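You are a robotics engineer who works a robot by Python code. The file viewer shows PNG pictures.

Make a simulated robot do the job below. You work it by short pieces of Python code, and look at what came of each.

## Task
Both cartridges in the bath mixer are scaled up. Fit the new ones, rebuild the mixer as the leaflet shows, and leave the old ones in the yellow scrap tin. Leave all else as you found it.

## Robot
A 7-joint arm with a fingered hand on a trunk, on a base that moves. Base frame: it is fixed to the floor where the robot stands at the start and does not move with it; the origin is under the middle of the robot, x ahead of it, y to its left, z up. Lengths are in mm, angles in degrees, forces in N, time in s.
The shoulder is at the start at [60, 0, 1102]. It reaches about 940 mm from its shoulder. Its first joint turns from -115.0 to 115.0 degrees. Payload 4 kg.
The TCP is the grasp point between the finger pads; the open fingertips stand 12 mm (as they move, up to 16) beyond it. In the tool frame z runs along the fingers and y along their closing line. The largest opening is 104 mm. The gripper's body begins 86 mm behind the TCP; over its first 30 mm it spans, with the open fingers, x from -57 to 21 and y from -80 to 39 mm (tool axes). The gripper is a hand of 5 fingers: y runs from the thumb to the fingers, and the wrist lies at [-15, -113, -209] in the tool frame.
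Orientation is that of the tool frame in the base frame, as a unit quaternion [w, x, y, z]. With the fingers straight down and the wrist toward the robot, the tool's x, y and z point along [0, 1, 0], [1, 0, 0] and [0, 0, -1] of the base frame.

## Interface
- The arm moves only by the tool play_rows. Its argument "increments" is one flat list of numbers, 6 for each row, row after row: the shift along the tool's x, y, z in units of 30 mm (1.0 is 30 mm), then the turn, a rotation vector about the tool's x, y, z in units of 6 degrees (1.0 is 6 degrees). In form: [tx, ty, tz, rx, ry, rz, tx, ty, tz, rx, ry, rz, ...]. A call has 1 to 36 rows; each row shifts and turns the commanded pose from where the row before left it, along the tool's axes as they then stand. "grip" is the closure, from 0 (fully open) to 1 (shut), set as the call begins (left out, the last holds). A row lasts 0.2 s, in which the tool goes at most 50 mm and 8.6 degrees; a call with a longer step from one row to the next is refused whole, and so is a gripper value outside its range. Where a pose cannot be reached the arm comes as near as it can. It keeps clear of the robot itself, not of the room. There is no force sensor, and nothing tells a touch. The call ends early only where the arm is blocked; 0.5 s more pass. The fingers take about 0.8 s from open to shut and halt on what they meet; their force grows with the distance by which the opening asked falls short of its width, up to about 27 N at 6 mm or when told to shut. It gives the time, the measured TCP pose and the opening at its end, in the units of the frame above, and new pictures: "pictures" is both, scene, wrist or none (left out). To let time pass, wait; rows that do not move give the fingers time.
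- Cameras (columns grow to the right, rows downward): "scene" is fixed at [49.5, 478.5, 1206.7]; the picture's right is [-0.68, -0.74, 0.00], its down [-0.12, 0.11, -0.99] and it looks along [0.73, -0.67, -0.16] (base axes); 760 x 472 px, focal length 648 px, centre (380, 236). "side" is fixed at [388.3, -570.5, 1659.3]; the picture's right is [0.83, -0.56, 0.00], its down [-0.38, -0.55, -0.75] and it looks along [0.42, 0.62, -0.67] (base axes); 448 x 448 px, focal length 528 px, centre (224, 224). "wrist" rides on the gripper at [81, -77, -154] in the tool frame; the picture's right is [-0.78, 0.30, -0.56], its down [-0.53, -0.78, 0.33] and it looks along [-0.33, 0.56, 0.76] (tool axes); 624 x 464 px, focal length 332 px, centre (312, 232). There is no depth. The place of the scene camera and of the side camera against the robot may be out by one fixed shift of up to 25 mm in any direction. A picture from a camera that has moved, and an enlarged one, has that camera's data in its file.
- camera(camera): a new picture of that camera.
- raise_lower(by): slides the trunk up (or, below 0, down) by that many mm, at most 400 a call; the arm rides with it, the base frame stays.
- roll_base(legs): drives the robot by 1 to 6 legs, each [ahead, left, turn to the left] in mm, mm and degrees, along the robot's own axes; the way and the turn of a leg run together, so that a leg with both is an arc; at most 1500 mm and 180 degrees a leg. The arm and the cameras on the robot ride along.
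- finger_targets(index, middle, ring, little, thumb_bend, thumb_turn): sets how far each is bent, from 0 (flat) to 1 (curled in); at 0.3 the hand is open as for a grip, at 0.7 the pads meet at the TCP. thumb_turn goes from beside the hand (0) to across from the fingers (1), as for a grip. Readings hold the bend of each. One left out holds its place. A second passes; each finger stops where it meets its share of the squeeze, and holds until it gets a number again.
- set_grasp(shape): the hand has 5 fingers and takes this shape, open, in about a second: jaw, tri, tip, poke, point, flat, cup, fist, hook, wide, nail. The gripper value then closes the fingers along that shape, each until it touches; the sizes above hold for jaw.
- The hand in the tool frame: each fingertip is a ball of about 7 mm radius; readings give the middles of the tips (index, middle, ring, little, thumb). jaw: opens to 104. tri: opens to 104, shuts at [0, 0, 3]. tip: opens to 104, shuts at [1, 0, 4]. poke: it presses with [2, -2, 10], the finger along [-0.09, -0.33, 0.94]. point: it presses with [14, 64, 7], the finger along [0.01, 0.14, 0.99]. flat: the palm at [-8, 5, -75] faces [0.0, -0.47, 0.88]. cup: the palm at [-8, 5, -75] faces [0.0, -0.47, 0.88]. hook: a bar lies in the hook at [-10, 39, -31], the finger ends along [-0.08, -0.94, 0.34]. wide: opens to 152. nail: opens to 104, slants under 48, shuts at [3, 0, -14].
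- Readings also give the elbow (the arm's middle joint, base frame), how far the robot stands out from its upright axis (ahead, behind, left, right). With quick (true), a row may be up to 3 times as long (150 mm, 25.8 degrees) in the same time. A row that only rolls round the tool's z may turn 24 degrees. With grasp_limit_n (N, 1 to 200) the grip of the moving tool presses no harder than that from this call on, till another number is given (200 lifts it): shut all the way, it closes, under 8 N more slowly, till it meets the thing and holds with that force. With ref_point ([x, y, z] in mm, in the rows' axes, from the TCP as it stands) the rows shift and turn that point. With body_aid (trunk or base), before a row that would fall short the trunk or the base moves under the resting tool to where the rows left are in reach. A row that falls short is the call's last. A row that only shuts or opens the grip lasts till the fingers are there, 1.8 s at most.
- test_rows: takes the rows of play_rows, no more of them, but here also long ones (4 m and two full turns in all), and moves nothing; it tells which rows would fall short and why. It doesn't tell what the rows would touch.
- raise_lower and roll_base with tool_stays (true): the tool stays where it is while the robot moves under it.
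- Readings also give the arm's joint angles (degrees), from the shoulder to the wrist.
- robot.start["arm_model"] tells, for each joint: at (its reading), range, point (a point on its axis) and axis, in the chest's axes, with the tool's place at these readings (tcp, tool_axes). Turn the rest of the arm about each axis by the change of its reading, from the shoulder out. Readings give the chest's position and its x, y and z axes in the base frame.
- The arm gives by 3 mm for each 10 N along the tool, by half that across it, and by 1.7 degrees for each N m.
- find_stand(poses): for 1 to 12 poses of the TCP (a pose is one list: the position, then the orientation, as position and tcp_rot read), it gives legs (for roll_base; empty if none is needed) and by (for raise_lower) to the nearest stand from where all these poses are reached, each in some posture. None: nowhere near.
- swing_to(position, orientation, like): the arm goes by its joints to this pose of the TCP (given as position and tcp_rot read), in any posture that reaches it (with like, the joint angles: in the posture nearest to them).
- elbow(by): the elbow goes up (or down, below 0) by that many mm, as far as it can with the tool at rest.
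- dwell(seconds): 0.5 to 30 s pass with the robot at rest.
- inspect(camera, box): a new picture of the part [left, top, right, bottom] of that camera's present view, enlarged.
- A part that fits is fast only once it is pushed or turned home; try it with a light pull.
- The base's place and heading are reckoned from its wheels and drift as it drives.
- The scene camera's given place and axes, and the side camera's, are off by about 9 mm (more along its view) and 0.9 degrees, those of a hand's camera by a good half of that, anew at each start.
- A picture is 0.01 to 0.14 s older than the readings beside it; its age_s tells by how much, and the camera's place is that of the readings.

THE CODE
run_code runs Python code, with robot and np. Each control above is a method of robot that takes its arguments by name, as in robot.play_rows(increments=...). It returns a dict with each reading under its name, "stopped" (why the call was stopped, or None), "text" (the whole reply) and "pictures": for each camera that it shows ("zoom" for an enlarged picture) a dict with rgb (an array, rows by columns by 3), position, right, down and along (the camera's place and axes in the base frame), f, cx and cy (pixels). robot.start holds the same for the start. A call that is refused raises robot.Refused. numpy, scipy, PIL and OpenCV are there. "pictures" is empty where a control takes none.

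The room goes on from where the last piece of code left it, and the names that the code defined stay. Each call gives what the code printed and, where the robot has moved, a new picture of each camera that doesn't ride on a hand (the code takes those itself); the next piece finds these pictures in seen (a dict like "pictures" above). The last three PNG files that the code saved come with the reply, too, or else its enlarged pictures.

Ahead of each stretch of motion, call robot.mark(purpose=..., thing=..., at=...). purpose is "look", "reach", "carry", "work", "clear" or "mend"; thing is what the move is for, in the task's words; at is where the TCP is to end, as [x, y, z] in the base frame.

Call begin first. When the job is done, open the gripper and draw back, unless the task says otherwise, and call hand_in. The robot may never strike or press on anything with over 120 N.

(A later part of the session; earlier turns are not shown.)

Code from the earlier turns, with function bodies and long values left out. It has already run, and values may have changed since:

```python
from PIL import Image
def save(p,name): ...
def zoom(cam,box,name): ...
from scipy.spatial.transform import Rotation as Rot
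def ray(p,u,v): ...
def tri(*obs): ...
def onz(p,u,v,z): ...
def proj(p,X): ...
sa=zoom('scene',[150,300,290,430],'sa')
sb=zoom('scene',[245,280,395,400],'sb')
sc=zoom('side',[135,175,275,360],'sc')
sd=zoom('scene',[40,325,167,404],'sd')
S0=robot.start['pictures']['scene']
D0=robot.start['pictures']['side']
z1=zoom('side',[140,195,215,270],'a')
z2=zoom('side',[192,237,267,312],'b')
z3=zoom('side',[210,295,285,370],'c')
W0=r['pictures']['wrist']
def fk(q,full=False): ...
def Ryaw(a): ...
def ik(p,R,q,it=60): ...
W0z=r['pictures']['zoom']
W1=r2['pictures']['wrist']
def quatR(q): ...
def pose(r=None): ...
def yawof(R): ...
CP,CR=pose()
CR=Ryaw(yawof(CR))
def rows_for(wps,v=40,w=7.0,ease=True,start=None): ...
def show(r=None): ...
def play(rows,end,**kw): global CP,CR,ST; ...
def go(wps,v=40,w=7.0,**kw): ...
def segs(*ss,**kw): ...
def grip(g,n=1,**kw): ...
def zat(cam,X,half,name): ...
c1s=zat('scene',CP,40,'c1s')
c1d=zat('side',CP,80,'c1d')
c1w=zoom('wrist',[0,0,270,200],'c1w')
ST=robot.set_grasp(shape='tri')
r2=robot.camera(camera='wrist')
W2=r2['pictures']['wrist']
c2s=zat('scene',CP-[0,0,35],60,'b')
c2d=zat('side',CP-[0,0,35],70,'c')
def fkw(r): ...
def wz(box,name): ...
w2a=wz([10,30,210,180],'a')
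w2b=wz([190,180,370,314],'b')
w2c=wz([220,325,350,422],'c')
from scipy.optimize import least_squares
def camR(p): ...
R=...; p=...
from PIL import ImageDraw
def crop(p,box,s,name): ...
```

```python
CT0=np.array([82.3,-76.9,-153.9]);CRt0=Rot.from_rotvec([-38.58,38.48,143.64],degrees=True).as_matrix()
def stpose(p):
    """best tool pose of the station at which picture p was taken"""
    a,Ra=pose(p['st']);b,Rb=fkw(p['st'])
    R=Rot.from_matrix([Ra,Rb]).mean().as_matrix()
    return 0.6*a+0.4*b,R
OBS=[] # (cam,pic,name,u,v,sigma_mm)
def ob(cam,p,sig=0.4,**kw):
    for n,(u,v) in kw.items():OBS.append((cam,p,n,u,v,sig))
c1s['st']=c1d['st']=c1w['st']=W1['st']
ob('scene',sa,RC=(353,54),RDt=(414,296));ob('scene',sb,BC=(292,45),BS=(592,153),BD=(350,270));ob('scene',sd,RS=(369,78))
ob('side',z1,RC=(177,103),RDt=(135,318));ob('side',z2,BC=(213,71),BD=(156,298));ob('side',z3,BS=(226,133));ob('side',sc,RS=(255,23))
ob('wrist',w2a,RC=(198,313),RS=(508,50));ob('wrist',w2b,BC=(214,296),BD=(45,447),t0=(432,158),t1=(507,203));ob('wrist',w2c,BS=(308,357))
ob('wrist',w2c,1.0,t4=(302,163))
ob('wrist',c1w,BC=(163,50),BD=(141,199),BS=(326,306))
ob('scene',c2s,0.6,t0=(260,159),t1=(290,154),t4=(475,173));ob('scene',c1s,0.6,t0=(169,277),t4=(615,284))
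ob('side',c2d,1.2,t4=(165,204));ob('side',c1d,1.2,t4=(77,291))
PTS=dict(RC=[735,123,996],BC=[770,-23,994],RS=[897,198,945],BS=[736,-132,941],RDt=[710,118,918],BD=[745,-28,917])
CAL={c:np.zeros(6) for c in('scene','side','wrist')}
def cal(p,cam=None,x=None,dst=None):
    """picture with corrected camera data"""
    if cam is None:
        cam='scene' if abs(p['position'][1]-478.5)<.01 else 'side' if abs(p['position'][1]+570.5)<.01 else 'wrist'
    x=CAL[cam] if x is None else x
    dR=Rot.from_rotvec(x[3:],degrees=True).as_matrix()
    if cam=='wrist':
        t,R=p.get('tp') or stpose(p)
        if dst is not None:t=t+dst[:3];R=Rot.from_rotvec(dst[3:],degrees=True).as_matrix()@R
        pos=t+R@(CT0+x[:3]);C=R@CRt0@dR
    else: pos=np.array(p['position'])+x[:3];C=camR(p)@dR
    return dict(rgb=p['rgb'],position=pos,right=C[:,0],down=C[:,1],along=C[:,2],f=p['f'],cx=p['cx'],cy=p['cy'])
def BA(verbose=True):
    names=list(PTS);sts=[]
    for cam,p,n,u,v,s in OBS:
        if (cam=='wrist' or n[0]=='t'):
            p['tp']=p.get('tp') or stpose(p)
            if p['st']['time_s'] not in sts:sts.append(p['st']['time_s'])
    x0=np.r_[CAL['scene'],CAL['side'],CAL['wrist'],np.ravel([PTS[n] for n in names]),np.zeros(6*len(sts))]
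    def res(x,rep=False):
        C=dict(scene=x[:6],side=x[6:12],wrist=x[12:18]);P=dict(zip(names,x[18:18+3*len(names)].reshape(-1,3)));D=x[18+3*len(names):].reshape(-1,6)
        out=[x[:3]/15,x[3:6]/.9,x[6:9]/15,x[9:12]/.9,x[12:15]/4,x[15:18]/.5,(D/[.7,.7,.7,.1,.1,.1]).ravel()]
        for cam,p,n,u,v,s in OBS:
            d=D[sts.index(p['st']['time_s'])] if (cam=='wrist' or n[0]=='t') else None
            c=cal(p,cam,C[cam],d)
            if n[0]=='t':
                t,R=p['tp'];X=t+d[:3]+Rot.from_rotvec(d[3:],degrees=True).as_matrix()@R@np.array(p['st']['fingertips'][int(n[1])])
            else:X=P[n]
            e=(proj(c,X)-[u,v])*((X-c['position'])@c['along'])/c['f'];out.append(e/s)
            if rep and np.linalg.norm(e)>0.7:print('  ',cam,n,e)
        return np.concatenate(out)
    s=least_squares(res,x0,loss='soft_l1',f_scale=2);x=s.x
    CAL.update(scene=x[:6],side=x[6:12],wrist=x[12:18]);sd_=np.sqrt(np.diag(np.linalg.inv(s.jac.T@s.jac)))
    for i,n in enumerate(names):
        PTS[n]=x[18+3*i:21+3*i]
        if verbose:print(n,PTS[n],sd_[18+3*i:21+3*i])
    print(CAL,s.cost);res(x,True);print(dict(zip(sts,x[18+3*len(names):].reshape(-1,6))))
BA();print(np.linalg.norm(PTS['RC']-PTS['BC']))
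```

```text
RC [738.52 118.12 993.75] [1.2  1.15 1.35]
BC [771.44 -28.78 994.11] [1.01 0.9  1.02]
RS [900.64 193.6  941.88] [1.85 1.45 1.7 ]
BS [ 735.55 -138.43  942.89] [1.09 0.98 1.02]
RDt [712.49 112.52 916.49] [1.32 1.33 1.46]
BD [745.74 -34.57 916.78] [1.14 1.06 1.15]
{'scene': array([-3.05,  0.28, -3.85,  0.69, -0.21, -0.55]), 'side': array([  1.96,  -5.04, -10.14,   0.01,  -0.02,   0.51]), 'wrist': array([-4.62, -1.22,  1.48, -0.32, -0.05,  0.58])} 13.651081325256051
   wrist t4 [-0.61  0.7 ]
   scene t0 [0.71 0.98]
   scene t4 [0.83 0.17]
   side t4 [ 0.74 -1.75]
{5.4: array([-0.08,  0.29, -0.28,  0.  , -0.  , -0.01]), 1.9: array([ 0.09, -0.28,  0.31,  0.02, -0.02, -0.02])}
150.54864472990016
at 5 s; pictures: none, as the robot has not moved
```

```python
def zr(p,xy,u,v):
    """height and radius where the ray passes closest to a vertical axis (silhouette point)"""
    c=cal(p);o,d=ray(c,u,v);t=((np.array(xy[:2])-o[:2])@d[:2])/(d[:2]@d[:2]);X=o+t*d
    return round(X[2],1),round(float(np.cross(np.r_[d[:2]/np.linalg.norm(d[:2]),0],np.r_[X[:2]-xy[:2],0])[2]),1)
def over(p,circles=(),pts=(),name='a.png',s=1,lines=()):
    c=cal(p);im=Image.fromarray(np.asarray(p['rgb']).astype('uint8'));im=im.resize((im.width*s,im.height*s),Image.BICUBIC);d=ImageDraw.Draw(im)
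    for x,y,z,r in circles:
        for a in np.linspace(0,2*np.pi,60,endpoint=False):
            u,v=(proj(c,[x+r*np.cos(a),y+r*np.sin(a),z])+.0)*s;d.rectangle([u-.5,v-.5,u+.5,v+.5],fill=(0,255,0))
    for X in pts:
        u,v=proj(c,X)*s;d.line([u-4,v,u+4,v],fill=(255,0,255));d.line([u,v-4,u,v+4],fill=(255,0,255))
    for A,B in lines:d.line([*(proj(c,A)*s),*(proj(c,B)*s)],fill=(0,255,255))
    im.save(name)
R_=PTS['RC'];B_=PTS['BC']
for n,uv in dict(captopL=(321,58),captopR=(386,58),capbotL=(322,86),hubtopL=(314,90),hubtopR=(394,90),hubbotL=(316,140),collarL=(325,160),collarR=(388,160),shtopL=(279,168),shtopR=(433,168),shbotL=(281,250),bodyL=(279,253),bodyR=(439,245),bodybotL=(282,318),ringtopL=(250,383),ringtopR=(477,372),ringbotL=(251,412)).items():print(n,zr(sa,R_,*uv))
for n,uv in dict(stemtop=(346,80),coltopL=(326,188),coltopR=(424,182),colbotL=(330,260),flL=(306,270),flR=(453,258),flbotL=(307,283),botL=(330,385),botR=(445,372)).items():print('cart',n,zr(sd,PTS['RS'],*uv))
# knobs
for ob_ in [((cal(sa),296,133),(cal(z1),124,187),(cal(w2a),106,427)),((cal(sa),406,128),(cal(z1),233,184),(cal(w2a),297,435)),((cal(sa),412,96),(cal(z1),234,115),(cal(w2a),282,307)),((cal(sa),305,101),(cal(z1),128,118),(cal(w2a),97,288))]:
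    X,e=tri(*ob_);d=X-R_;print('red knob',X,e,np.hypot(*d[:2]),np.degrees(np.arctan2(d[1],d[0])))
for ob_ in [((cal(sb),245,117),(cal(z2),157,164),(cal(w2b),98,256)),((cal(sb),345,112),(cal(z2),275,162),(cal(w2b),124,401)),((cal(sb),341,86),(cal(z2),268,79),(cal(w2b),258,376)),((cal(sb),243,91),(cal(z2),152,83),(cal(w2b),229,240))]:
    print([onz(*o,972.5)-B_ for o in ob_])
over(sa,[(*R_[:2],993.5,10.7),(*R_[:2],983,13.3),(*R_[:2],956,26)],name='a.png')
over(w2b,[(*B_[:2],993.5,10.7),(*B_[:2],983,13.3),(*B_[:2],956,26)],name='b.png')
```

```text
captopL (np.float64(993.0), 10.2)
captopR (np.float64(991.7), -10.5)
capbotL (np.float64(983.5), 10.2)
hubtopL (np.float64(982.3), 12.8)
hubtopR (np.float64(980.7), -12.8)
hubbotL (np.float64(965.3), 12.7)
collarL (np.float64(958.2), 10.0)
collarR (np.float64(956.7), -10.2)
shtopL (np.float64(956.8), 24.7)
shtopR (np.float64(953.1), -24.8)
shbotL (np.float64(928.7), 25.0)
bodyL (np.float64(927.7), 25.6)
bodyR (np.float64(926.1), -26.1)
bodybotL (np.float64(905.1), 25.4)
ringtopL (np.float64(883.8), 36.3)
ringtopR (np.float64(880.4), -37.7)
ringbotL (np.float64(873.7), 36.3)
cart stemtop (np.float64(942.0), 4.7)
cart coltopL (np.float64(918.0), 10.0)
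cart coltopR (np.float64(916.8), -9.9)
cart colbotL (np.float64(901.5), 10.0)
cart flL (np.float64(900.0), 14.9)
cart flR (np.float64(898.6), -15.0)
cart flbotL (np.float64(897.0), 14.9)
cart botL (np.float64(872.9), 11.5)
cart botR (np.float64(872.3), -12.1)
red knob [724.53 129.95 962.99] [17.7, 5.3, 12.8] 18.3166243375199 139.80374539662864
red knob [746.11  97.68 965.36] [3.5, 3.6, 1.5] 21.811362607368217 -69.62105099506398
red knob [749.49 105.71 985.05] [16.9, 5.6, 11.7] 16.564131112825624 -48.537356024852315
red knob [730.75 137.55 981.1 ] [2.8, 2.6, 0.1] 20.91812997916901 111.78903007671869
[array([ -3.22,  22.45, -21.61]), array([-23.14,  -3.79, -21.61]), array([ -4.33,  23.3 , -21.61])]
[array([-20.17,  -7.89, -21.61]), array([  5.97, -23.25, -21.61]), array([-23.21,  -5.7 , -21.61])]
[array([ 10.51, -28.62, -21.61]), array([ 24.75,   6.37, -21.61]), array([  5.99, -24.27, -21.61])]
[array([ 27.4 ,   2.59, -21.61]), array([ -5.18,  25.3 , -21.61]), array([ 25.03,   5.29, -21.61])]
at 5 s; pictures: a.png, b.png
```

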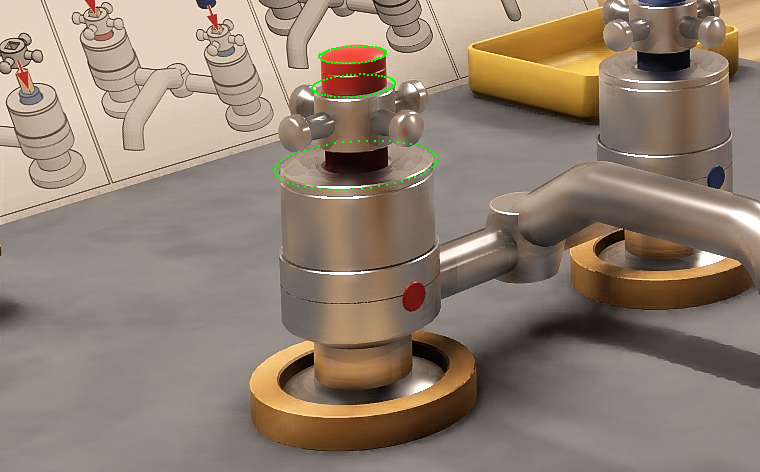

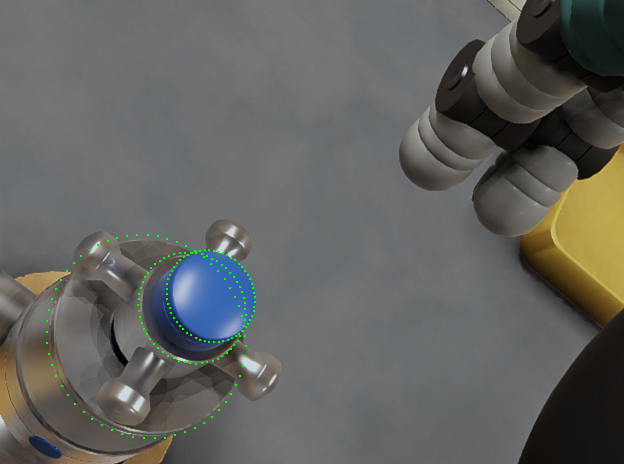

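```python
def wpic(name=None):
    p=robot.camera(camera='wrist')['pictures']['wrist'];p['st']=ST
    if name:save(p,name+'.png')
    return p
def est(p=None):
    p=p or wpic();a,Ra=pose();b,Rb=fkw(ST);Rc=camR(p)@CRt0.T;c=p['position']-Rc@CT0
    print('  rd',a-CP,'fk',b-CP,'cam',c-CP,'rot',*[Rot.from_matrix(x@CR.T).as_rotvec(degrees=True) for x in(Ra,Rb,Rc)])
    return (a+b+c)/3
CP=est(W2)
def zc(cam,X,half,name):
    base=cal({'scene':S0,'side':D0}.get(cam) or wpic())
    u,v=proj(base,X);H,W=base['rgb'].shape[:2];hx=half*W/H
    u=min(max(u,hx),W-hx);v=min(max(v,half),H-half)
    p=zoom(cam,[int(round(u-hx)),int(round(v-half)),int(round(u+hx)),int(round(v+half))],name);p['st']=ST;return p
def look(X=None,hs=40,hd=38,hw=70):
    X=CP if X is None else np.array(X,float)
    return zc('scene',X,hs,'a'),zc('side',X,hd,'b'),zc('wrist',X,hw,'c')
def tcp_for(c,yaw,off=(0,0)):
    """TCP that puts the point c at tool (x,y)=off"""
    return np.array(c,float)-Ryaw(yaw)@np.array([off[0],off[1],0])
g=tcp_for([*B_[:2],992.7],13,(0,1.2))
segs(([(g+[0,0,28],13)],35),([(g,13)],15),grip=0.55)
est();L=look([*B_[:2],990])
```

```text
rd [ 2.9  2.4 -0.5] fk [1.96 2.4  0.71] cam [ 2.28  2.65 -0.74] rot [0.2  0.28 0.04] [ 0.1   0.23 -0.03] [0.01 0.19 0.1 ]
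t 7.7 pos [767.1 -30.8 993.4] cmd [770.27 -29.05 992.7 ] yaw 13.2/13.0 tilt [-0.28 -0.36] w 46.7 stop None
   tips [8.9, 30.2, 3.7] [-8.6, 31.5, 4.3] [-0.2, -30.7, 3.0] q [-16.3, 26.2, -28.1, 104.9, 59.1, 26.9, -67.2]
  rd [-3.17 -1.75  0.7 ] fk [-4.75 -1.76  0.97] cam [-3.08 -1.92 -0.09] rot [-0.36  0.29  0.24] [-0.28  0.16  0.17] [-0.35  0.11  0.04]
at 8 s; pictures: scene, side, a.png, b.png, c.png
```

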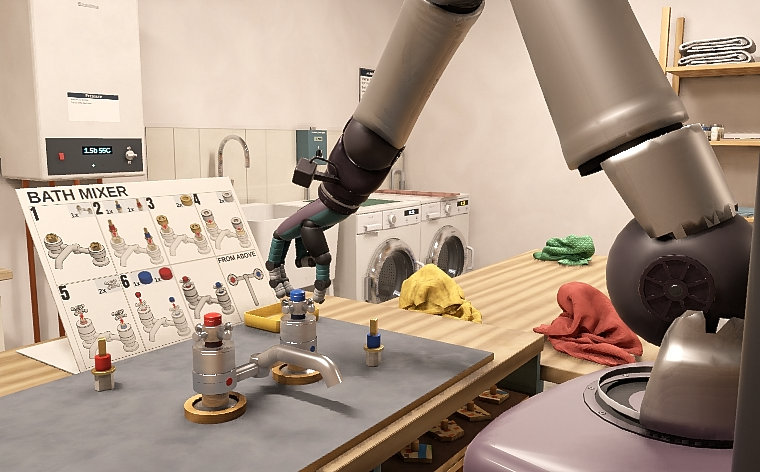

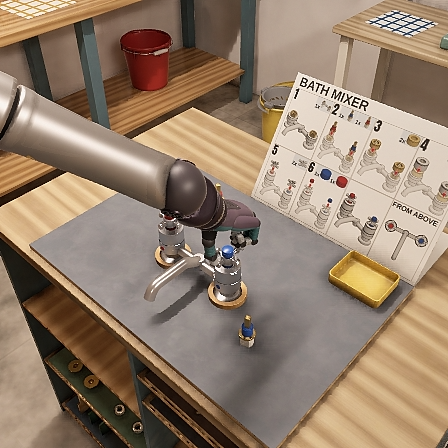

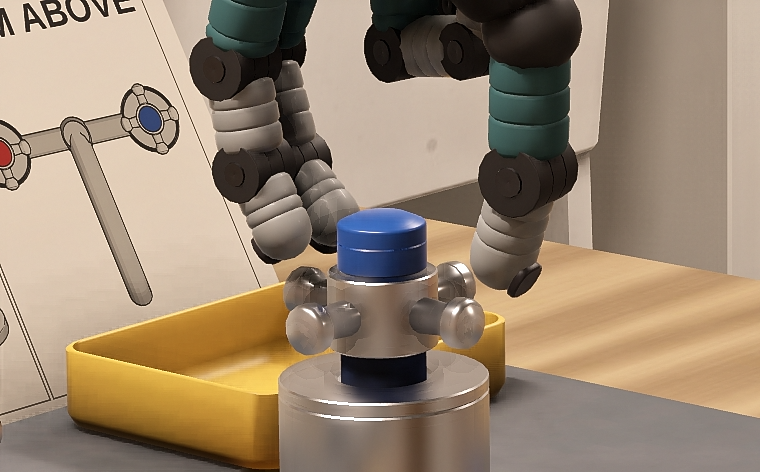

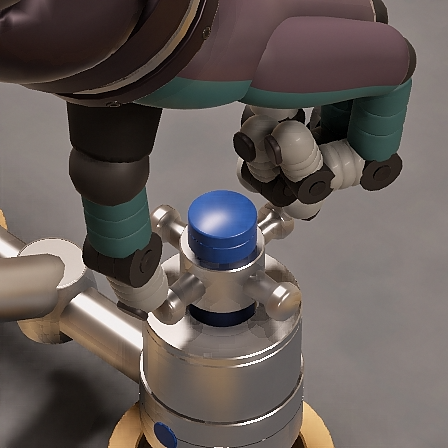

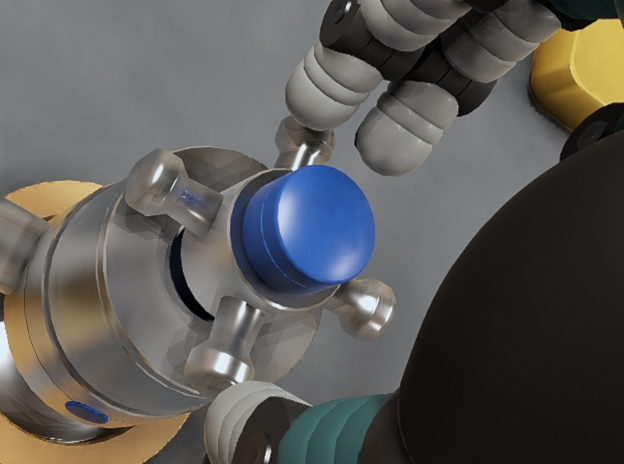

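```python
def stpose(p):
    st=p['st'];a,Ra=pose(st);b,Rb=fkw(st);ps=[a,b];Rs=[Ra,Rb]
    if 'wcam' in st:
        w=st['wcam'];Rc=camR(w)@CRt0.T;ps.append(w['position']-Rc@CT0);Rs.append(Rc)
    return (np.mean(ps,0) if len(ps)==3 else .6*a+.4*b),Rot.from_matrix(Rs).mean().as_matrix()
def wpic(name=None):
    p=robot.camera(camera='wrist')['pictures']['wrist'];p['st']=ST;ST['wcam']={k:p[k] for k in('position','right','down','along')}
    if name:save(p,name+'.png')
    return p
W3=wpic();W2['st']['wcam']=W2;W1['st']['wcam']=W1
for o in OBS:o[1].pop('tp',None)
ob('wrist',L[2],BC=(326,225),BD=(87,412),t0=(321,95),t1=(393,139))
ob('scene',L[0],0.6,t0=(283,232),t4=(502,260))
w3a=zc('wrist',PTS['RS'],45,'a');w3b=zc('wrist',PTS['RC'],60,'b');save(W3,'c.png')
BA()
t,R=stpose(W3);print('cap in tool',R.T@(PTS['BC']-t))
```

```text
RC [738.16 118.37 993.85] [0.96 0.87 1.06]
BC [771.19 -28.37 994.19] [0.73 0.63 0.75]
RS [900.31 194.05 941.95] [1.44 1.11 1.27]
BS [ 735.48 -137.99  943.  ] [0.86 0.74 0.8 ]
RDt [712.24 112.72 916.59] [1.05 1.03 1.13]
BD [745.66 -34.2  916.88] [0.83 0.76 0.84]
{'scene': array([-3.93, -0.71, -3.72,  0.68, -0.31, -0.55]), 'side': array([  1.97,  -4.49, -10.61,   0.02,  -0.03,   0.45]), 'wrist': array([-4.21, -1.5 ,  1.67, -0.29, -0.01,  0.57])} 16.19400329072228
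   wrist t4 [-0.23  0.67]
   scene t0 [0.74 1.  ]
   scene t4 [0.86 0.18]
   side t4 [ 1.01 -1.72]
{5.4: array([ 0.05,  0.42, -0.09,  0.02, -0.02, -0.01]), 1.9: array([ 0.13, -0.29,  0.3 ,  0.  , -0.01, -0.02]), 7.7: array([-0.18, -0.11, -0.17,  0.  ,  0.  , -0.01])}
cap in tool [ 1.37  5.03 -0.99]
at 8 s; pictures: a.png, b.png, c.png
```

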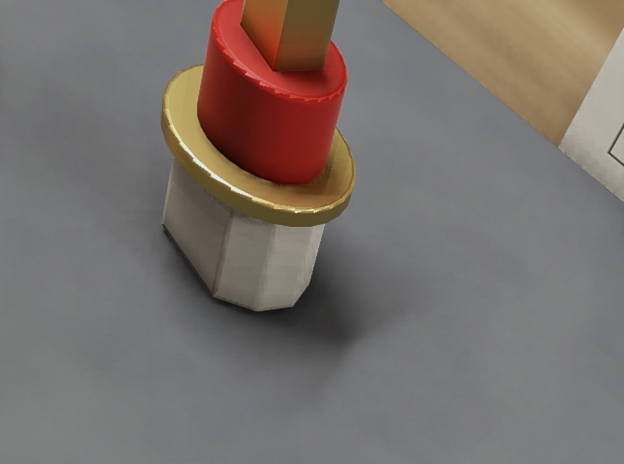

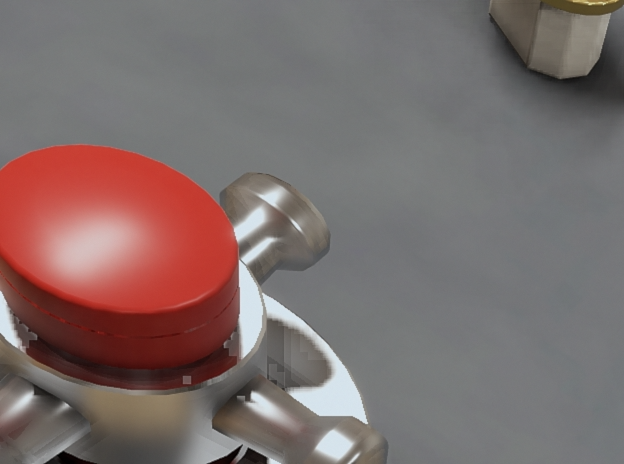

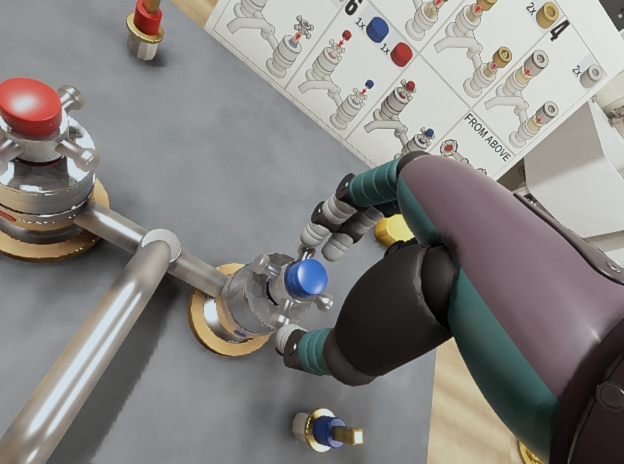

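```python
CP=CP-np.array([1.8,0.9,-0.2])
def here():
    w=wpic();return stpose(w)
def nudge(target,yaw=None,**kw):
    """move by the measured difference to target"""
    t,R=here();d=np.array(target)-t;print('nudge',d)
    return go([(CP+d,CR if yaw is None else Ryaw(yaw))],v=15,**kw)
B_=PTS['BC'];R_=PTS['RC']
g=tcp_for([*B_[:2],992.7],13,(0,1.2))
nudge(g,grip=0.68);est()
grip(1.0,grasp_limit_n=15);est();print(ST['bend'])
L=look([*B_[:2],990])
```

```text
nudge [ 3.42  2.22 -0.53]
t 8.5 pos [769.7 -28.3 992.8] cmd [771.89 -27.74 992.37] yaw 13.2/13.0 tilt [-0.21 -0.27] w 32.4 stop None
   tips [7.7, 21.4, 2.4] [-8.7, 21.0, 3.0] [1.6, -17.7, 1.1] q [-16.7, 26.5, -28.2, 104.3, 58.7, 26.9, -66.3]
  rd [-2.19 -0.56  0.43] fk [-2.87 -0.43  2.38] cam [-1.4  -0.94  0.73] rot [-0.27  0.21  0.24] [-0.28  0.08  0.13] [-0.26  0.11  0.13]
t 10.4 pos [771.4 -29.4 993.4] cmd [771.89 -27.74 992.37] yaw 13.2/13.0 tilt [-0.12 -0.34] w 16.9 stop None
   tips [9.1, 12.8, 2.8] [-10.1, 13.5, 2.8] [0.9, -14.7, 1.2] q [-16.6, 26.5, -28.0, 104.3, 58.9, 26.8, -66.6]
  rd [-0.49 -1.66  1.03] fk [-1.47 -0.36  1.82] cam [-0.66 -0.98  1.19] rot [-0.34  0.12  0.24] [-0.28 -0.02  0.27] [-0.26  0.01  0.17]
[0.67, 0.66, 1.0, 1.0, 0.62, 1.0]
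at 10 s; pictures: scene, side, a.png, b.png, c.png
```

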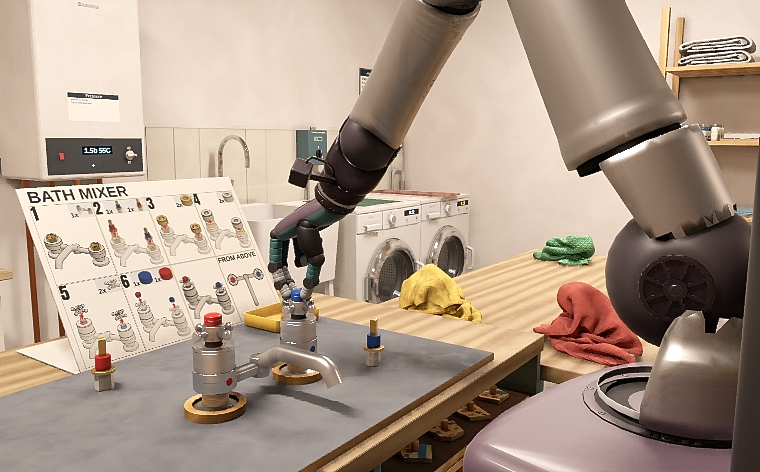

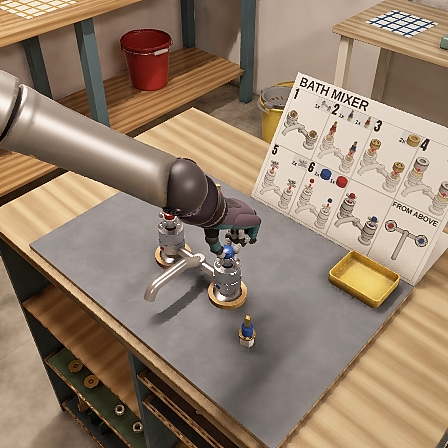

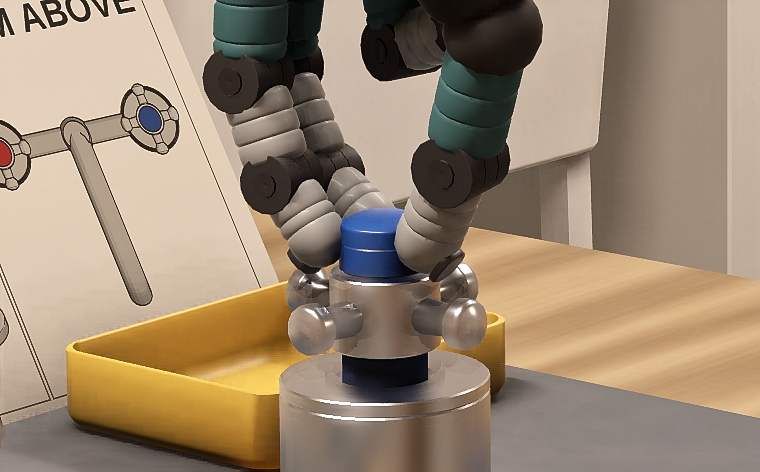

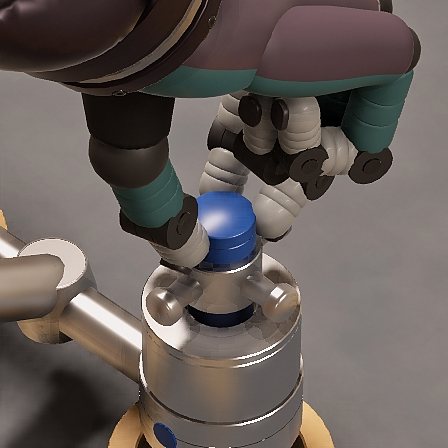

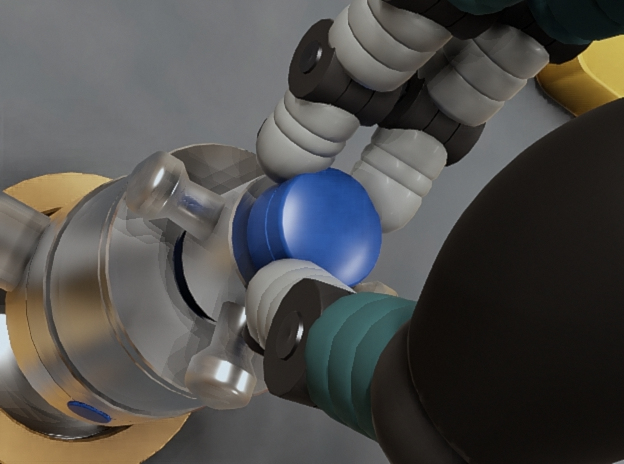

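```python
LOG={}
LOG['bcap_grip']=(here(),CP.copy(),L)
robot.mark(purpose='work',thing='blue cap',at=list(CP+[0,0,24]))
go([(CP+[0,0,24],CR)],v=8);est()
L=look([*B_[:2],998])
```

```text
t 11.6 pos [ 769.8  -27.2 1015.9] cmd [ 771.89  -27.74 1016.37] yaw 13.2/13.0 tilt [-0.21 -0.27] w 14.8 stop None
   tips [8.0, 11.6, 3.5] [-10.5, 12.4, 4.4] [0.0, -16.2, 2.0] q [-19.1, 24.6, -31.1, 102.9, 53.6, 29.5, -60.8]
  rd [-2.09  0.54 -0.47] fk [-1.86 -0.88  1.12] cam [-0.9   0.34  0.81] rot [-0.27  0.21  0.24] [-0.3   0.12  0.15] [-0.26  0.07  0.12]
at 12 s; pictures: scene, side, a.png, b.png, c.png
```

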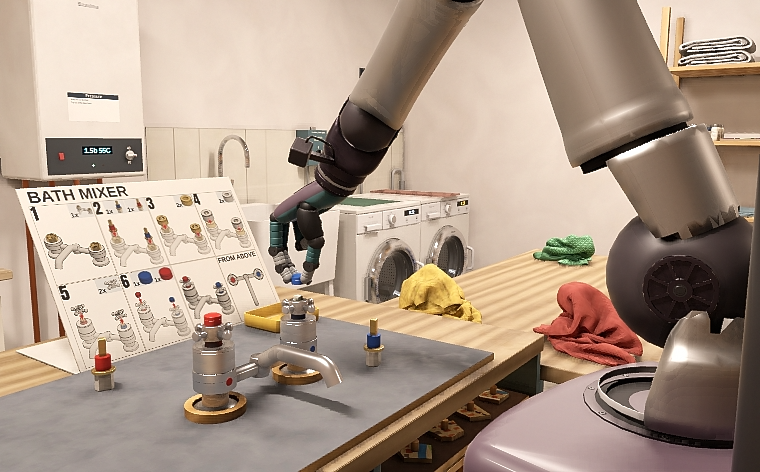

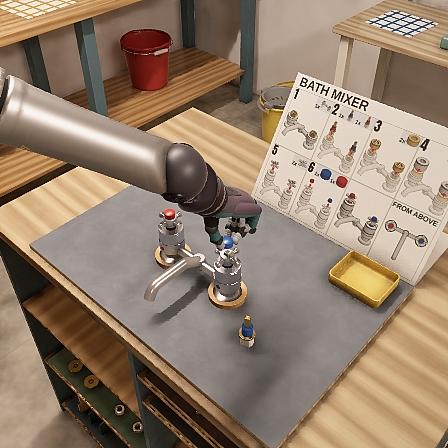

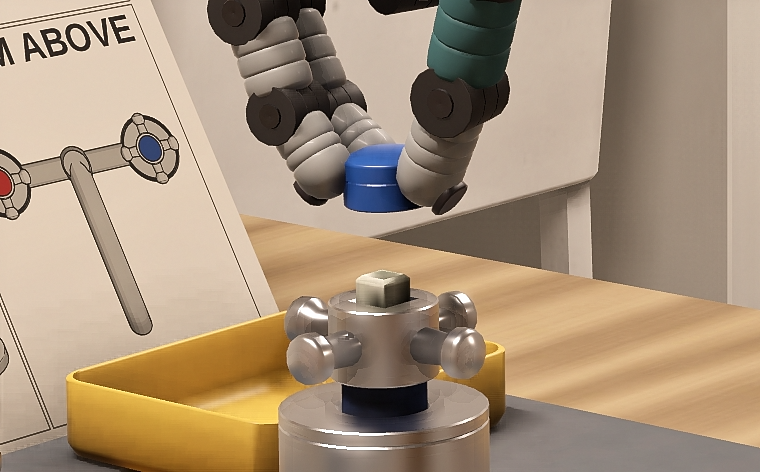

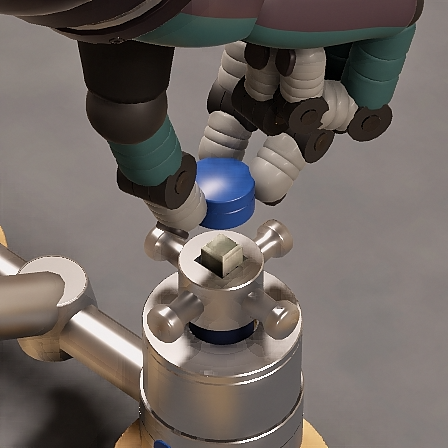

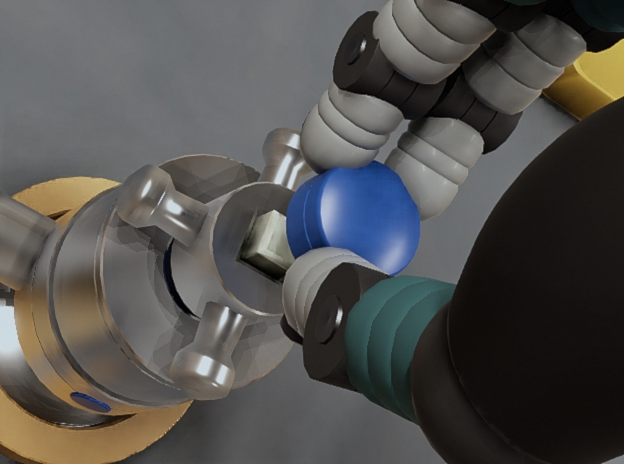

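```python
LOG['bcap_up']=(here(),CP.copy(),L)
MC=(R_[:2]+B_[:2])/2;VV=(R_[:2]-B_[:2]);VV/=np.linalg.norm(VV);UU=np.array([VV[1],-VV[0]]);MY=np.degrees(np.arctan2(UU[1],UU[0]));print(MY)
MAT=872.7
def uv(u,v,z):return np.r_[MC+u*UU+v*VV,z]
def smooth(wps,rad=25):
    """round the corners of a path that begins at the present pose; yaws in degrees"""
    P=[np.r_[CP,yawof(CR)]]+[np.r_[a,b] for a,b in wps];out=[]
    for i in range(1,len(P)-1):
        a,b,c=P[i-1],P[i],P[i+1];la=np.linalg.norm((a-b)[:3]);lc=np.linalg.norm((c-b)[:3])
        s=b+(a-b)*min(rad/max(la,1e-6),.5);e=b+(c-b)*min(rad/max(lc,1e-6),.5)
        for f in np.linspace(0,1,6):out.append((1-f)**2*s+2*f*(1-f)*b+f*f*e)
    out.append(P[-1]);return [(o[:3],o[3]) for o in out]
PARK=dict(bcap=uv(-105,-70,MAT),bhandle=uv(-135,-140,MAT),bshroud=uv(50,-180,MAT),bnut=uv(125,-125,MAT),rcap=uv(-105,95,MAT),rhandle=uv(-110,175,MAT),rshroud=uv(-20,200,MAT),rnut=uv(75,185,MAT))
T=PARK['bcap']+[0,0,11.5]
robot.mark(purpose='carry',thing='blue cap',at=list(T))
segs((smooth([(np.r_[T[:2],CP[2]],13),(T+[0,0,8],13)],35),40));est()
L=look(CP-[0,0,8])
```

```text
12.685284678067845
t 13.5 pos [667.1 -44.9 893.7] cmd [667.61 -46.35 892.2 ] yaw 13.1/13.0 tilt [-0.25  0.05] w 14.3 stop None
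   tips [9.3, 10.1, 3.1] [-10.5, 12.4, 4.4] [0.0, -16.2, 2.0] q [-8.4, 28.4, -22.0, 126.0, 110.2, 24.3, -125.5]
  rd [-0.51  1.45  1.5 ] fk [-2.16 -0.21  0.55] cam [-1.25 -0.05  0.65] rot [0.05 0.25 0.07] [0.04 0.29 0.04] [0.03 0.2  0.13]
at 14 s; pictures: scene, side, a.png, b.png, c.png
```

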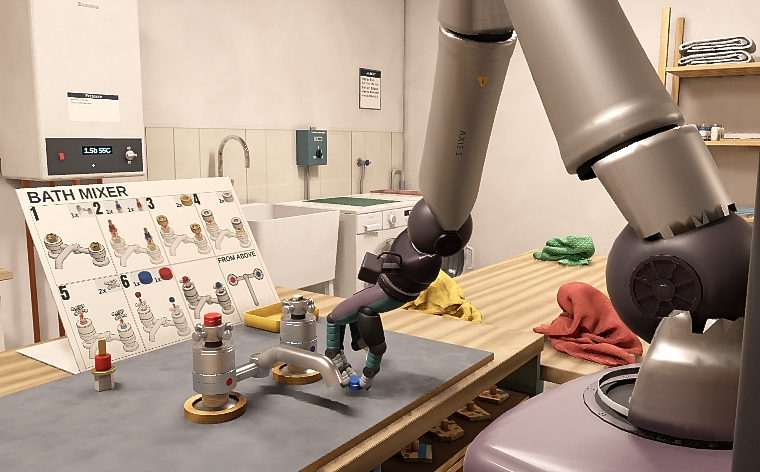

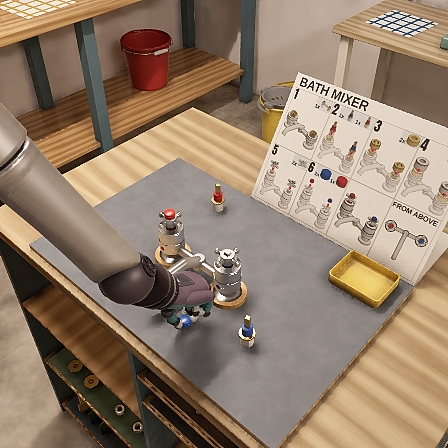

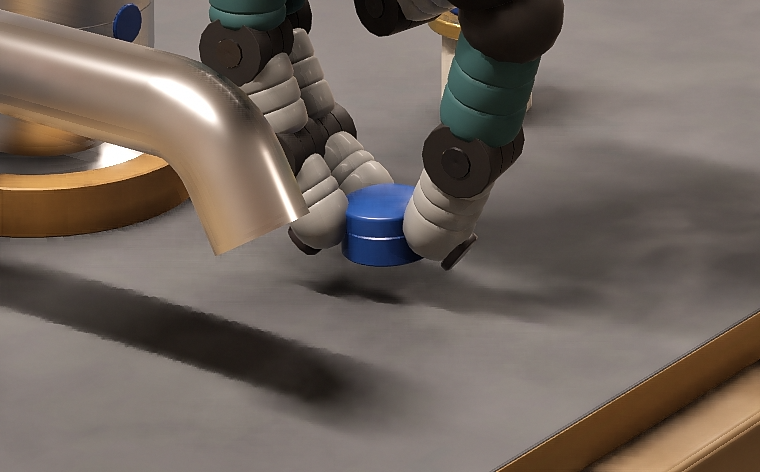

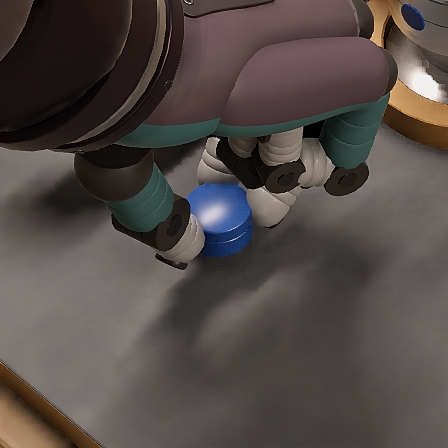

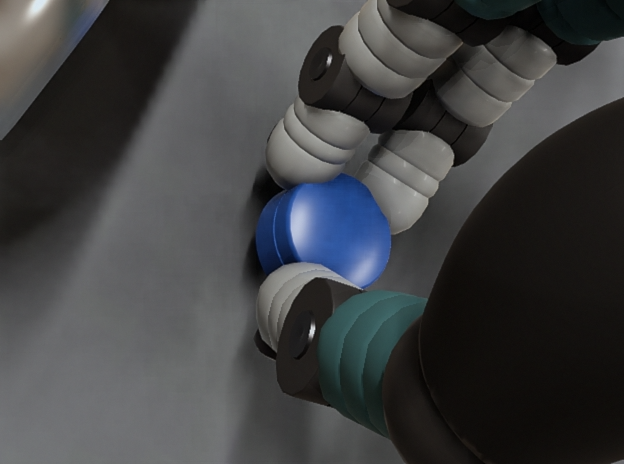

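```python
def G(w):return float(np.clip(1-w/104,0,1))
go([(CP-[0,0,9.2],CR)],v=6);est()
LOG['bcap_put']=(here(),CP.copy(),look(CP-[0,0,5]))
robot.mark(purpose='clear',thing='blue cap',at=list(CP+[0,0,30]))
grip(G(36))
Lp=look(CP-[0,0,5]);LOG['bcap_free']=(here(),CP.copy(),Lp)
```

```text
t 14.5 pos [666.6 -45.5 884.3] cmd [667.61 -46.35 883.  ] yaw 13.2/13.0 tilt [-0.25  0.05] w 14.3 stop None
   tips [9.3, 10.1, 3.1] [-10.5, 12.4, 4.4] [0.0, -16.2, 2.0] q [-8.7, 30.3, -22.6, 125.9, 113.4, 25.8, -128.6]
  rd [-1.01  0.85  1.3 ] fk [-1.51 -1.14  0.85] cam [-1.91 -1.13  0.74] rot [0.05 0.25 0.24] [0.08 0.13 0.22] [-0.02  0.23  0.16]
t 16.1 pos [666.6 -45.4 884.3] cmd [667.61 -46.35 883.  ] yaw 13.1/13.0 tilt [-0.25  0.05] w 38.7 stop None
   tips [9.1, 24.9, 2.8] [-8.8, 24.9, 4.6] [0.5, -25.8, 1.9] q [-8.8, 30.3, -22.6, 125.9, 113.5, 25.7, -128.7]
at 16 s; pictures: scene, side, a.png, b.png, c.png
```

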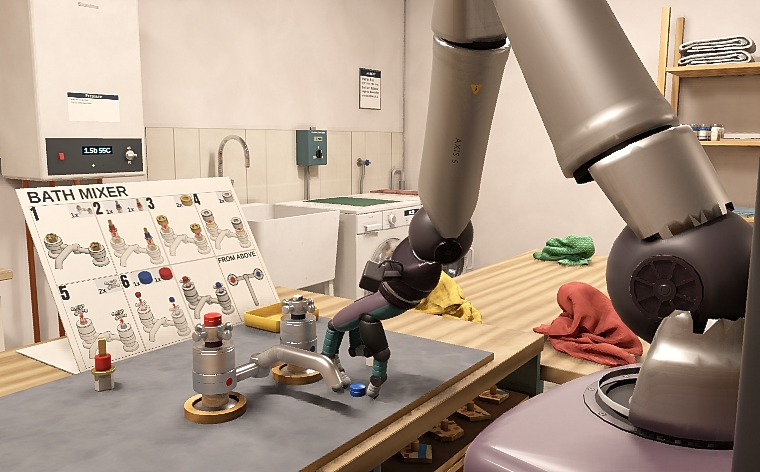

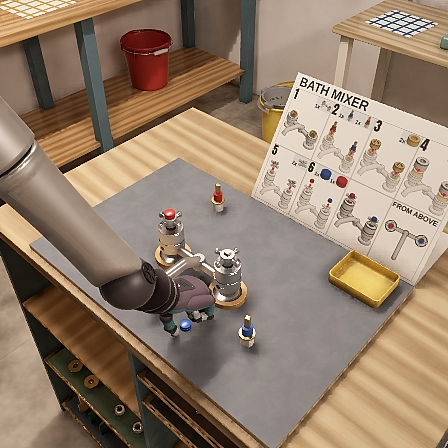

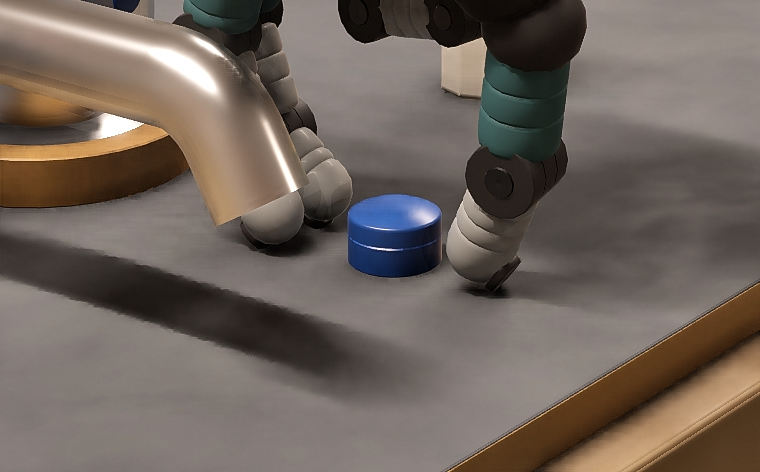

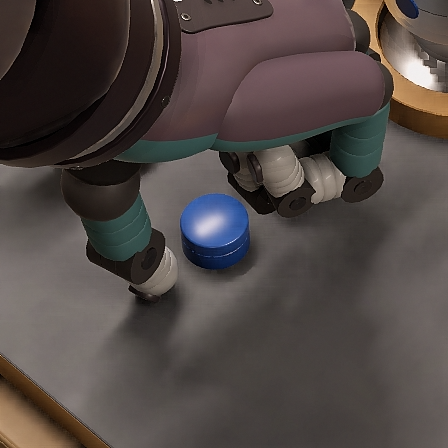

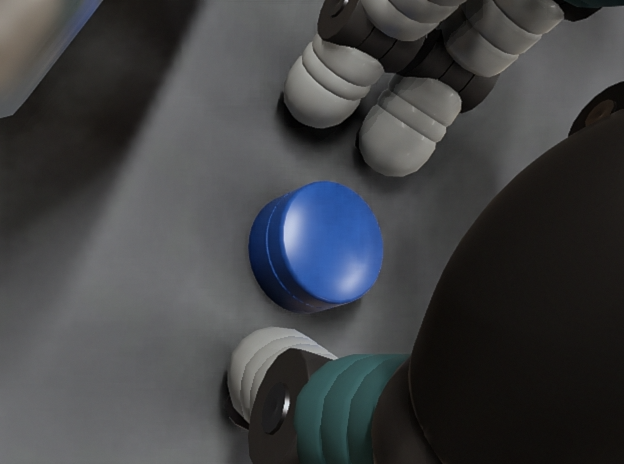

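```python
PTS['bcap']=PARK['bcap']+[0,0,12]
ob('scene',Lp[0],bcap=(395,213));ob('side',Lp[1],bcap=(215,218));ob('wrist',Lp[2],bcap=(333,243),t0=(320,91),t1=(397,139))
BA()
B_=PTS['BC'];R_=PTS['RC']
ha=zc('scene',[*B_[:2],975],39,'a');hb=zc('side',[*B_[:2],975],37,'b')
```

```text
RC [738.   118.2  994.02] [0.91 0.72 1.04]
BC [771.05 -28.46 994.35] [0.7  0.55 0.71]
RS [899.99 193.73 942.29] [1.41 1.05 1.17]
BS [ 735.44 -138.04  943.14] [0.8  0.64 0.76]
RDt [712.07 112.57 916.83] [0.95 0.82 1.09]
BD [745.58 -34.3  917.09] [0.77 0.63 0.81]
bcap [664.65 -47.93 883.99] [0.77 0.74 0.88]
{'scene': array([-3.01, -0.96, -4.22,  0.71, -0.28, -0.53]), 'side': array([ 1.88, -4.6 , -9.86, -0.  , -0.03,  0.43]), 'wrist': array([-4.19, -1.79,  1.91, -0.26,  0.02,  0.59])} 22.38630356906681
   wrist t1 [ 0.79 -0.03]
   scene t0 [0.65 0.99]
   scene t4 [1.01 0.14]
   side t4 [ 1.12 -1.69]
   side t4 [ 0.3 -0.7]
   wrist t1 [-1.09  0.88]
{5.4: array([ 0.08,  0.36, -0.  ,  0.01, -0.02, -0.01]), 1.9: array([ 0.2 , -0.23,  0.24,  0.  , -0.02, -0.02]), 7.7: array([-0.08, -0.23, -0.04,  0.  ,  0.  , -0.01]), 16.1: array([-0.19,  0.12, -0.17,  0.  , -0.  , -0.  ])}
at 16 s; pictures: a.png, b.png
```

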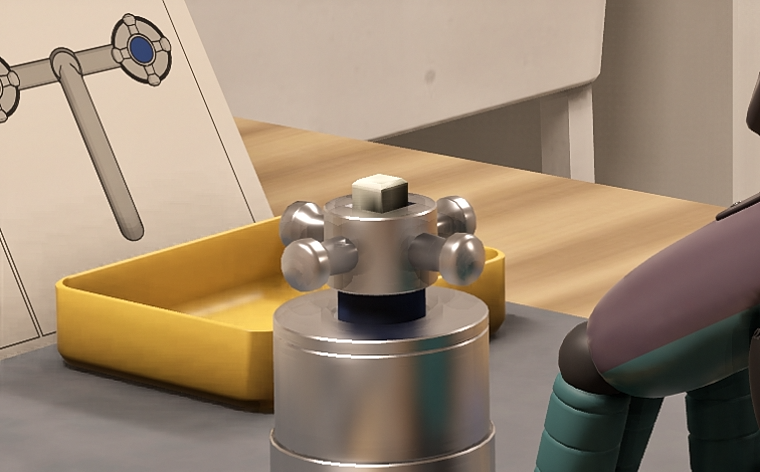

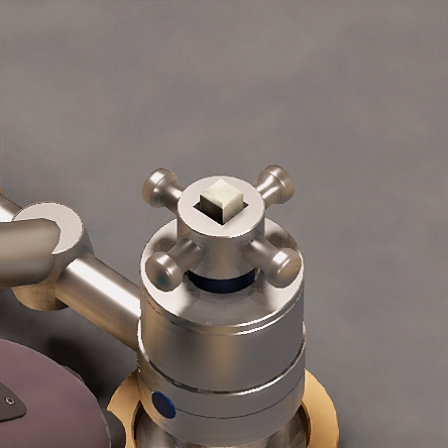

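```python
def cross(p,uvs,z):
    X=np.array([onz(cal(p),u,v,z) for u,v in uvs]);c=X.mean(0);d=X-c
    a=np.degrees(np.angle(np.exp(4j*np.arctan2(d[:,1],d[:,0])).mean()))/4
    print('centre',c,'r',np.hypot(d[:,0],d[:,1]),'yaw',round(a,1));return c,a
c,a=cross(hb,[(160,189),(276,184),(284,265),(165,269)],973.5)
print(zr(ha,B_,325,205),zr(ha,B_,437,203),zr(ha,B_,327,282),zr(ha,B_,380,180),zr(ha,B_,352,185),zr(ha,B_,408,185))
print(tri((cal(ha),305,265),(cal(hb),160,189)),tri((cal(ha),462,259),(cal(hb),165,269)))
HY=a+45
g=tcp_for([*B_[:2],977.5],HY,(0,-3))
robot.mark(purpose='reach',thing='blue side handle',at=list(g))
up=CP+[0,0,45]
rows,end=rows_for([(p,Ryaw(y)) for p,y in smooth([(CP+[0,0,25],13)])],30)
play(rows,end)
segs((smooth([(np.r_[CP[:2]+[15,3],1012],30),(np.r_[g[:2],1012],HY),(g+[0,0,14],HY)],30),40,8),grip=G(54));est()
L=look([*B_[:2],978])
```

```text
centre [771.11 -27.87 973.5 ] r [24.16 24.22 24.31 24.03] yaw 13.2
(np.float64(982.7), 12.3) (np.float64(982.6), -13.2) (np.float64(964.6), 12.1) (np.float64(988.3), -0.3) (np.float64(987.3), 6.1) (np.float64(987.0), -6.6)
(array([765.24,  -4.23, 973.44]), [0.2, 0.2]) (array([746.88, -33.72, 973.98]), [0.5, 0.5])
t 16.9 pos [665.6 -47.1 908.8] cmd [667.61 -46.35 908.  ] yaw 13.1/13.0 tilt [-0.25  0.05] w 38.8 stop None
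   tips [9.1, 24.9, 2.8] [-8.8, 24.9, 4.6] [0.5, -25.8, 1.9] q [-7.7, 25.5, -21.4, 125.8, 103.6, 22.8, -119.6]
t 19.1 pos [771.1 -27.1 989.9] cmd [772.63 -25.91 991.5 ] yaw 58.2/58.2 tilt [-0.14 -0.08] w 53.2 stop None
   tips [8.9, 34.5, 2.5] [-9.1, 34.5, 4.2] [-0.2, -35.4, 2.3] q [-1.7, 35.3, -20.1, 89.3, 57.1, 59.3, -104.0]
  rd [-1.53 -1.19 -1.6 ] fk [-1.08 -1.08 -0.39] cam [-0.15  0.2   0.39] rot [-0.08  0.14 -0.01] [-0.12  0.08 -0.04] [-0.13  0.13  0.11]
at 19 s; pictures: scene, side, a.png, b.png, c.png
```

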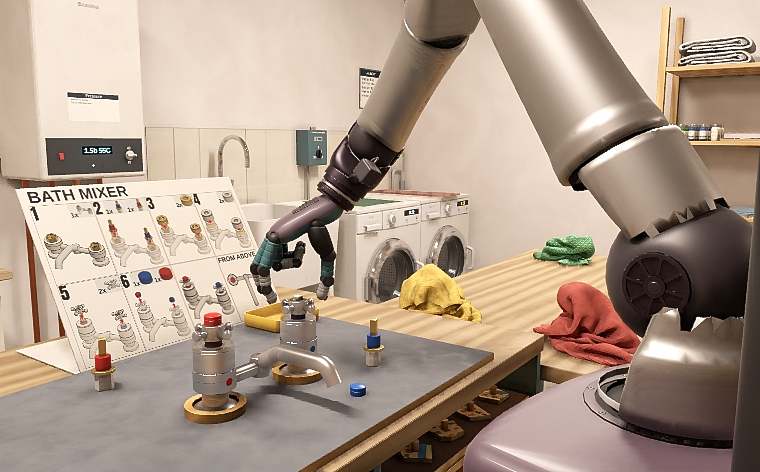

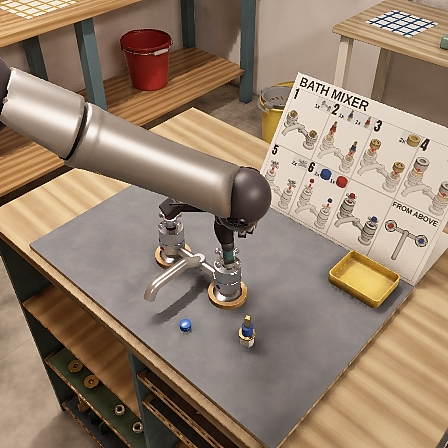

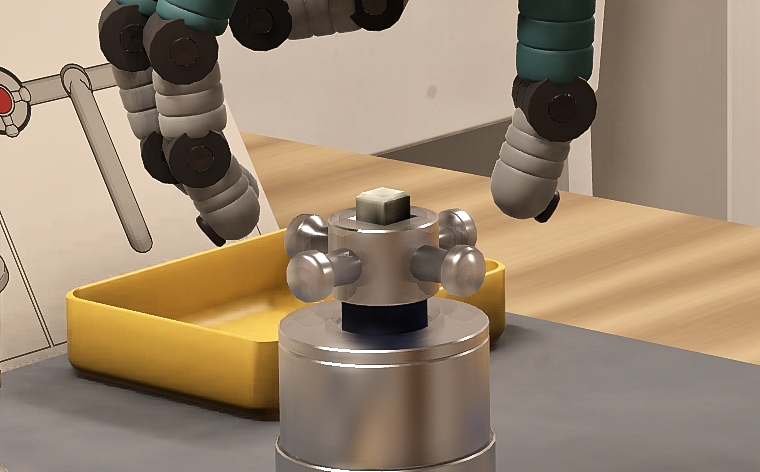

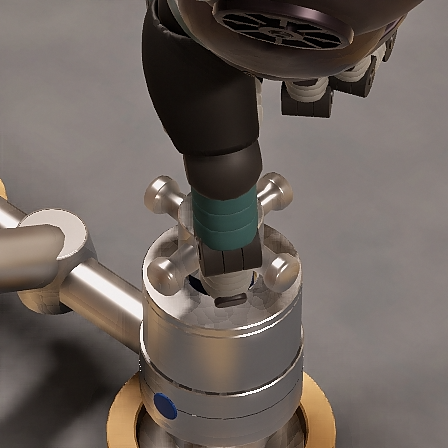

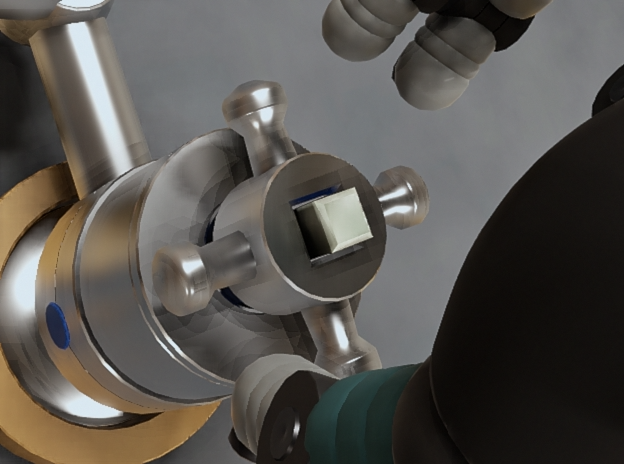

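```python
PTS['BT']=np.r_[B_[:2],988.3]
ob('wrist',L[2],BT=(348,217),t0=(357,27),t1=(430,75),BD=(58,325));ob('scene',L[0],BT=(383,192));ob('scene',L[0],0.6,t0=(230,211),t4=(523,187));ob('side',hb,BT=(222,187))
BA();B_=PTS['BC'];R_=PTS['RC']
g=tcp_for([*PTS['BT'][:2],976.7],HY,(0,-3))
nudge(g);est()
grip(1.0,grasp_limit_n=10);est()
L=look([*B_[:2],978])
```

```text
RC [738.45 118.33 994.09] [0.79 0.64 0.91]
BC [771.29 -28.45 994.39] [0.57 0.46 0.6 ]
RS [900.59 193.8  942.39] [1.2  0.96 1.  ]
BS [ 735.47 -137.99  943.12] [0.68 0.56 0.67]
RDt [712.51 112.77 916.89] [0.83 0.74 0.94]
BD [745.76 -34.19 917.11] [0.61 0.51 0.69]
bcap [664.79 -47.75 884.03] [0.68 0.67 0.76]
BT [771.3  -28.27 989.17] [0.63 0.51 0.66]
{'scene': array([-2.92,  0.01, -4.01,  0.71, -0.24, -0.5 ]), 'side': array([  1.52,  -5.16, -11.67,   0.1 ,  -0.02,   0.53]), 'wrist': array([-4.27, -1.57,  1.71, -0.3 , -0.02,  0.66])} 29.09594661219962
   wrist t1 [ 0.71 -0.01]
   scene t0 [0.74 1.06]
   scene t4 [0.98 0.16]
   side t4 [ 1.06 -2.03]
   side t4 [ 0.21 -1.01]
   wrist t1 [-1.16  0.91]
   wrist t0 [ 0.75 -0.57]
   scene t0 [-0.65 -0.32]
{5.4: array([ 0.23,  0.34,  0.1 ,  0.01, -0.02, -0.01]), 1.9: array([ 0.06, -0.3 ,  0.28,  0.  , -0.01, -0.01]), 7.7: array([ 0.03, -0.16,  0.06,  0.  , -0.  , -0.01]), 16.1: array([-0.13,  0.26, -0.18,  0.  , -0.  , -0.  ]), 19.1: array([-0.19, -0.12, -0.22, -0.01,  0.01,  0.  ])}
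nudge [  1.17   0.88 -14.27]
t 19.9 pos [771.7 -28.3 977.2] cmd [773.8  -25.03 977.23] yaw 58.2/58.2 tilt [-0.25 -0.05] w 53.2 stop None
   tips [8.9, 34.5, 2.5] [-9.1, 34.5, 4.2] [-0.2, -35.4, 2.3] q [-1.2, 36.5, -19.4, 89.7, 58.0, 58.2, -105.4]
  rd [-2.1  -3.27 -0.03] fk [-1.6  -1.91  1.19] cam [-1.53 -2.06  0.92] rot [-0.05  0.25 -0.01] [-0.07  0.09 -0.06] [-0.03  0.12 -0.11]
t 22.0 pos [772.  -28.6 977.4] cmd [773.8  -25.03 977.23] yaw 58.2/58.2 tilt [-0.25 -0.05] w 28.1 stop None
   tips [8.3, 24.1, 3.9] [-7.8, 21.4, 3.5] [-0.2, -18.3, 3.5] q [-1.2, 36.6, -19.4, 89.6, 58.0, 58.2, -105.4]
  rd [-1.8  -3.57  0.17] fk [-1.14 -1.98  0.8 ] cam [-1.23 -2.44  1.01] rot [-0.05  0.25 -0.01] [-0.1   0.1  -0.04] [-0.03  0.12 -0.11]
at 22 s; pictures: scene, side, a.png, b.png, c.png
```

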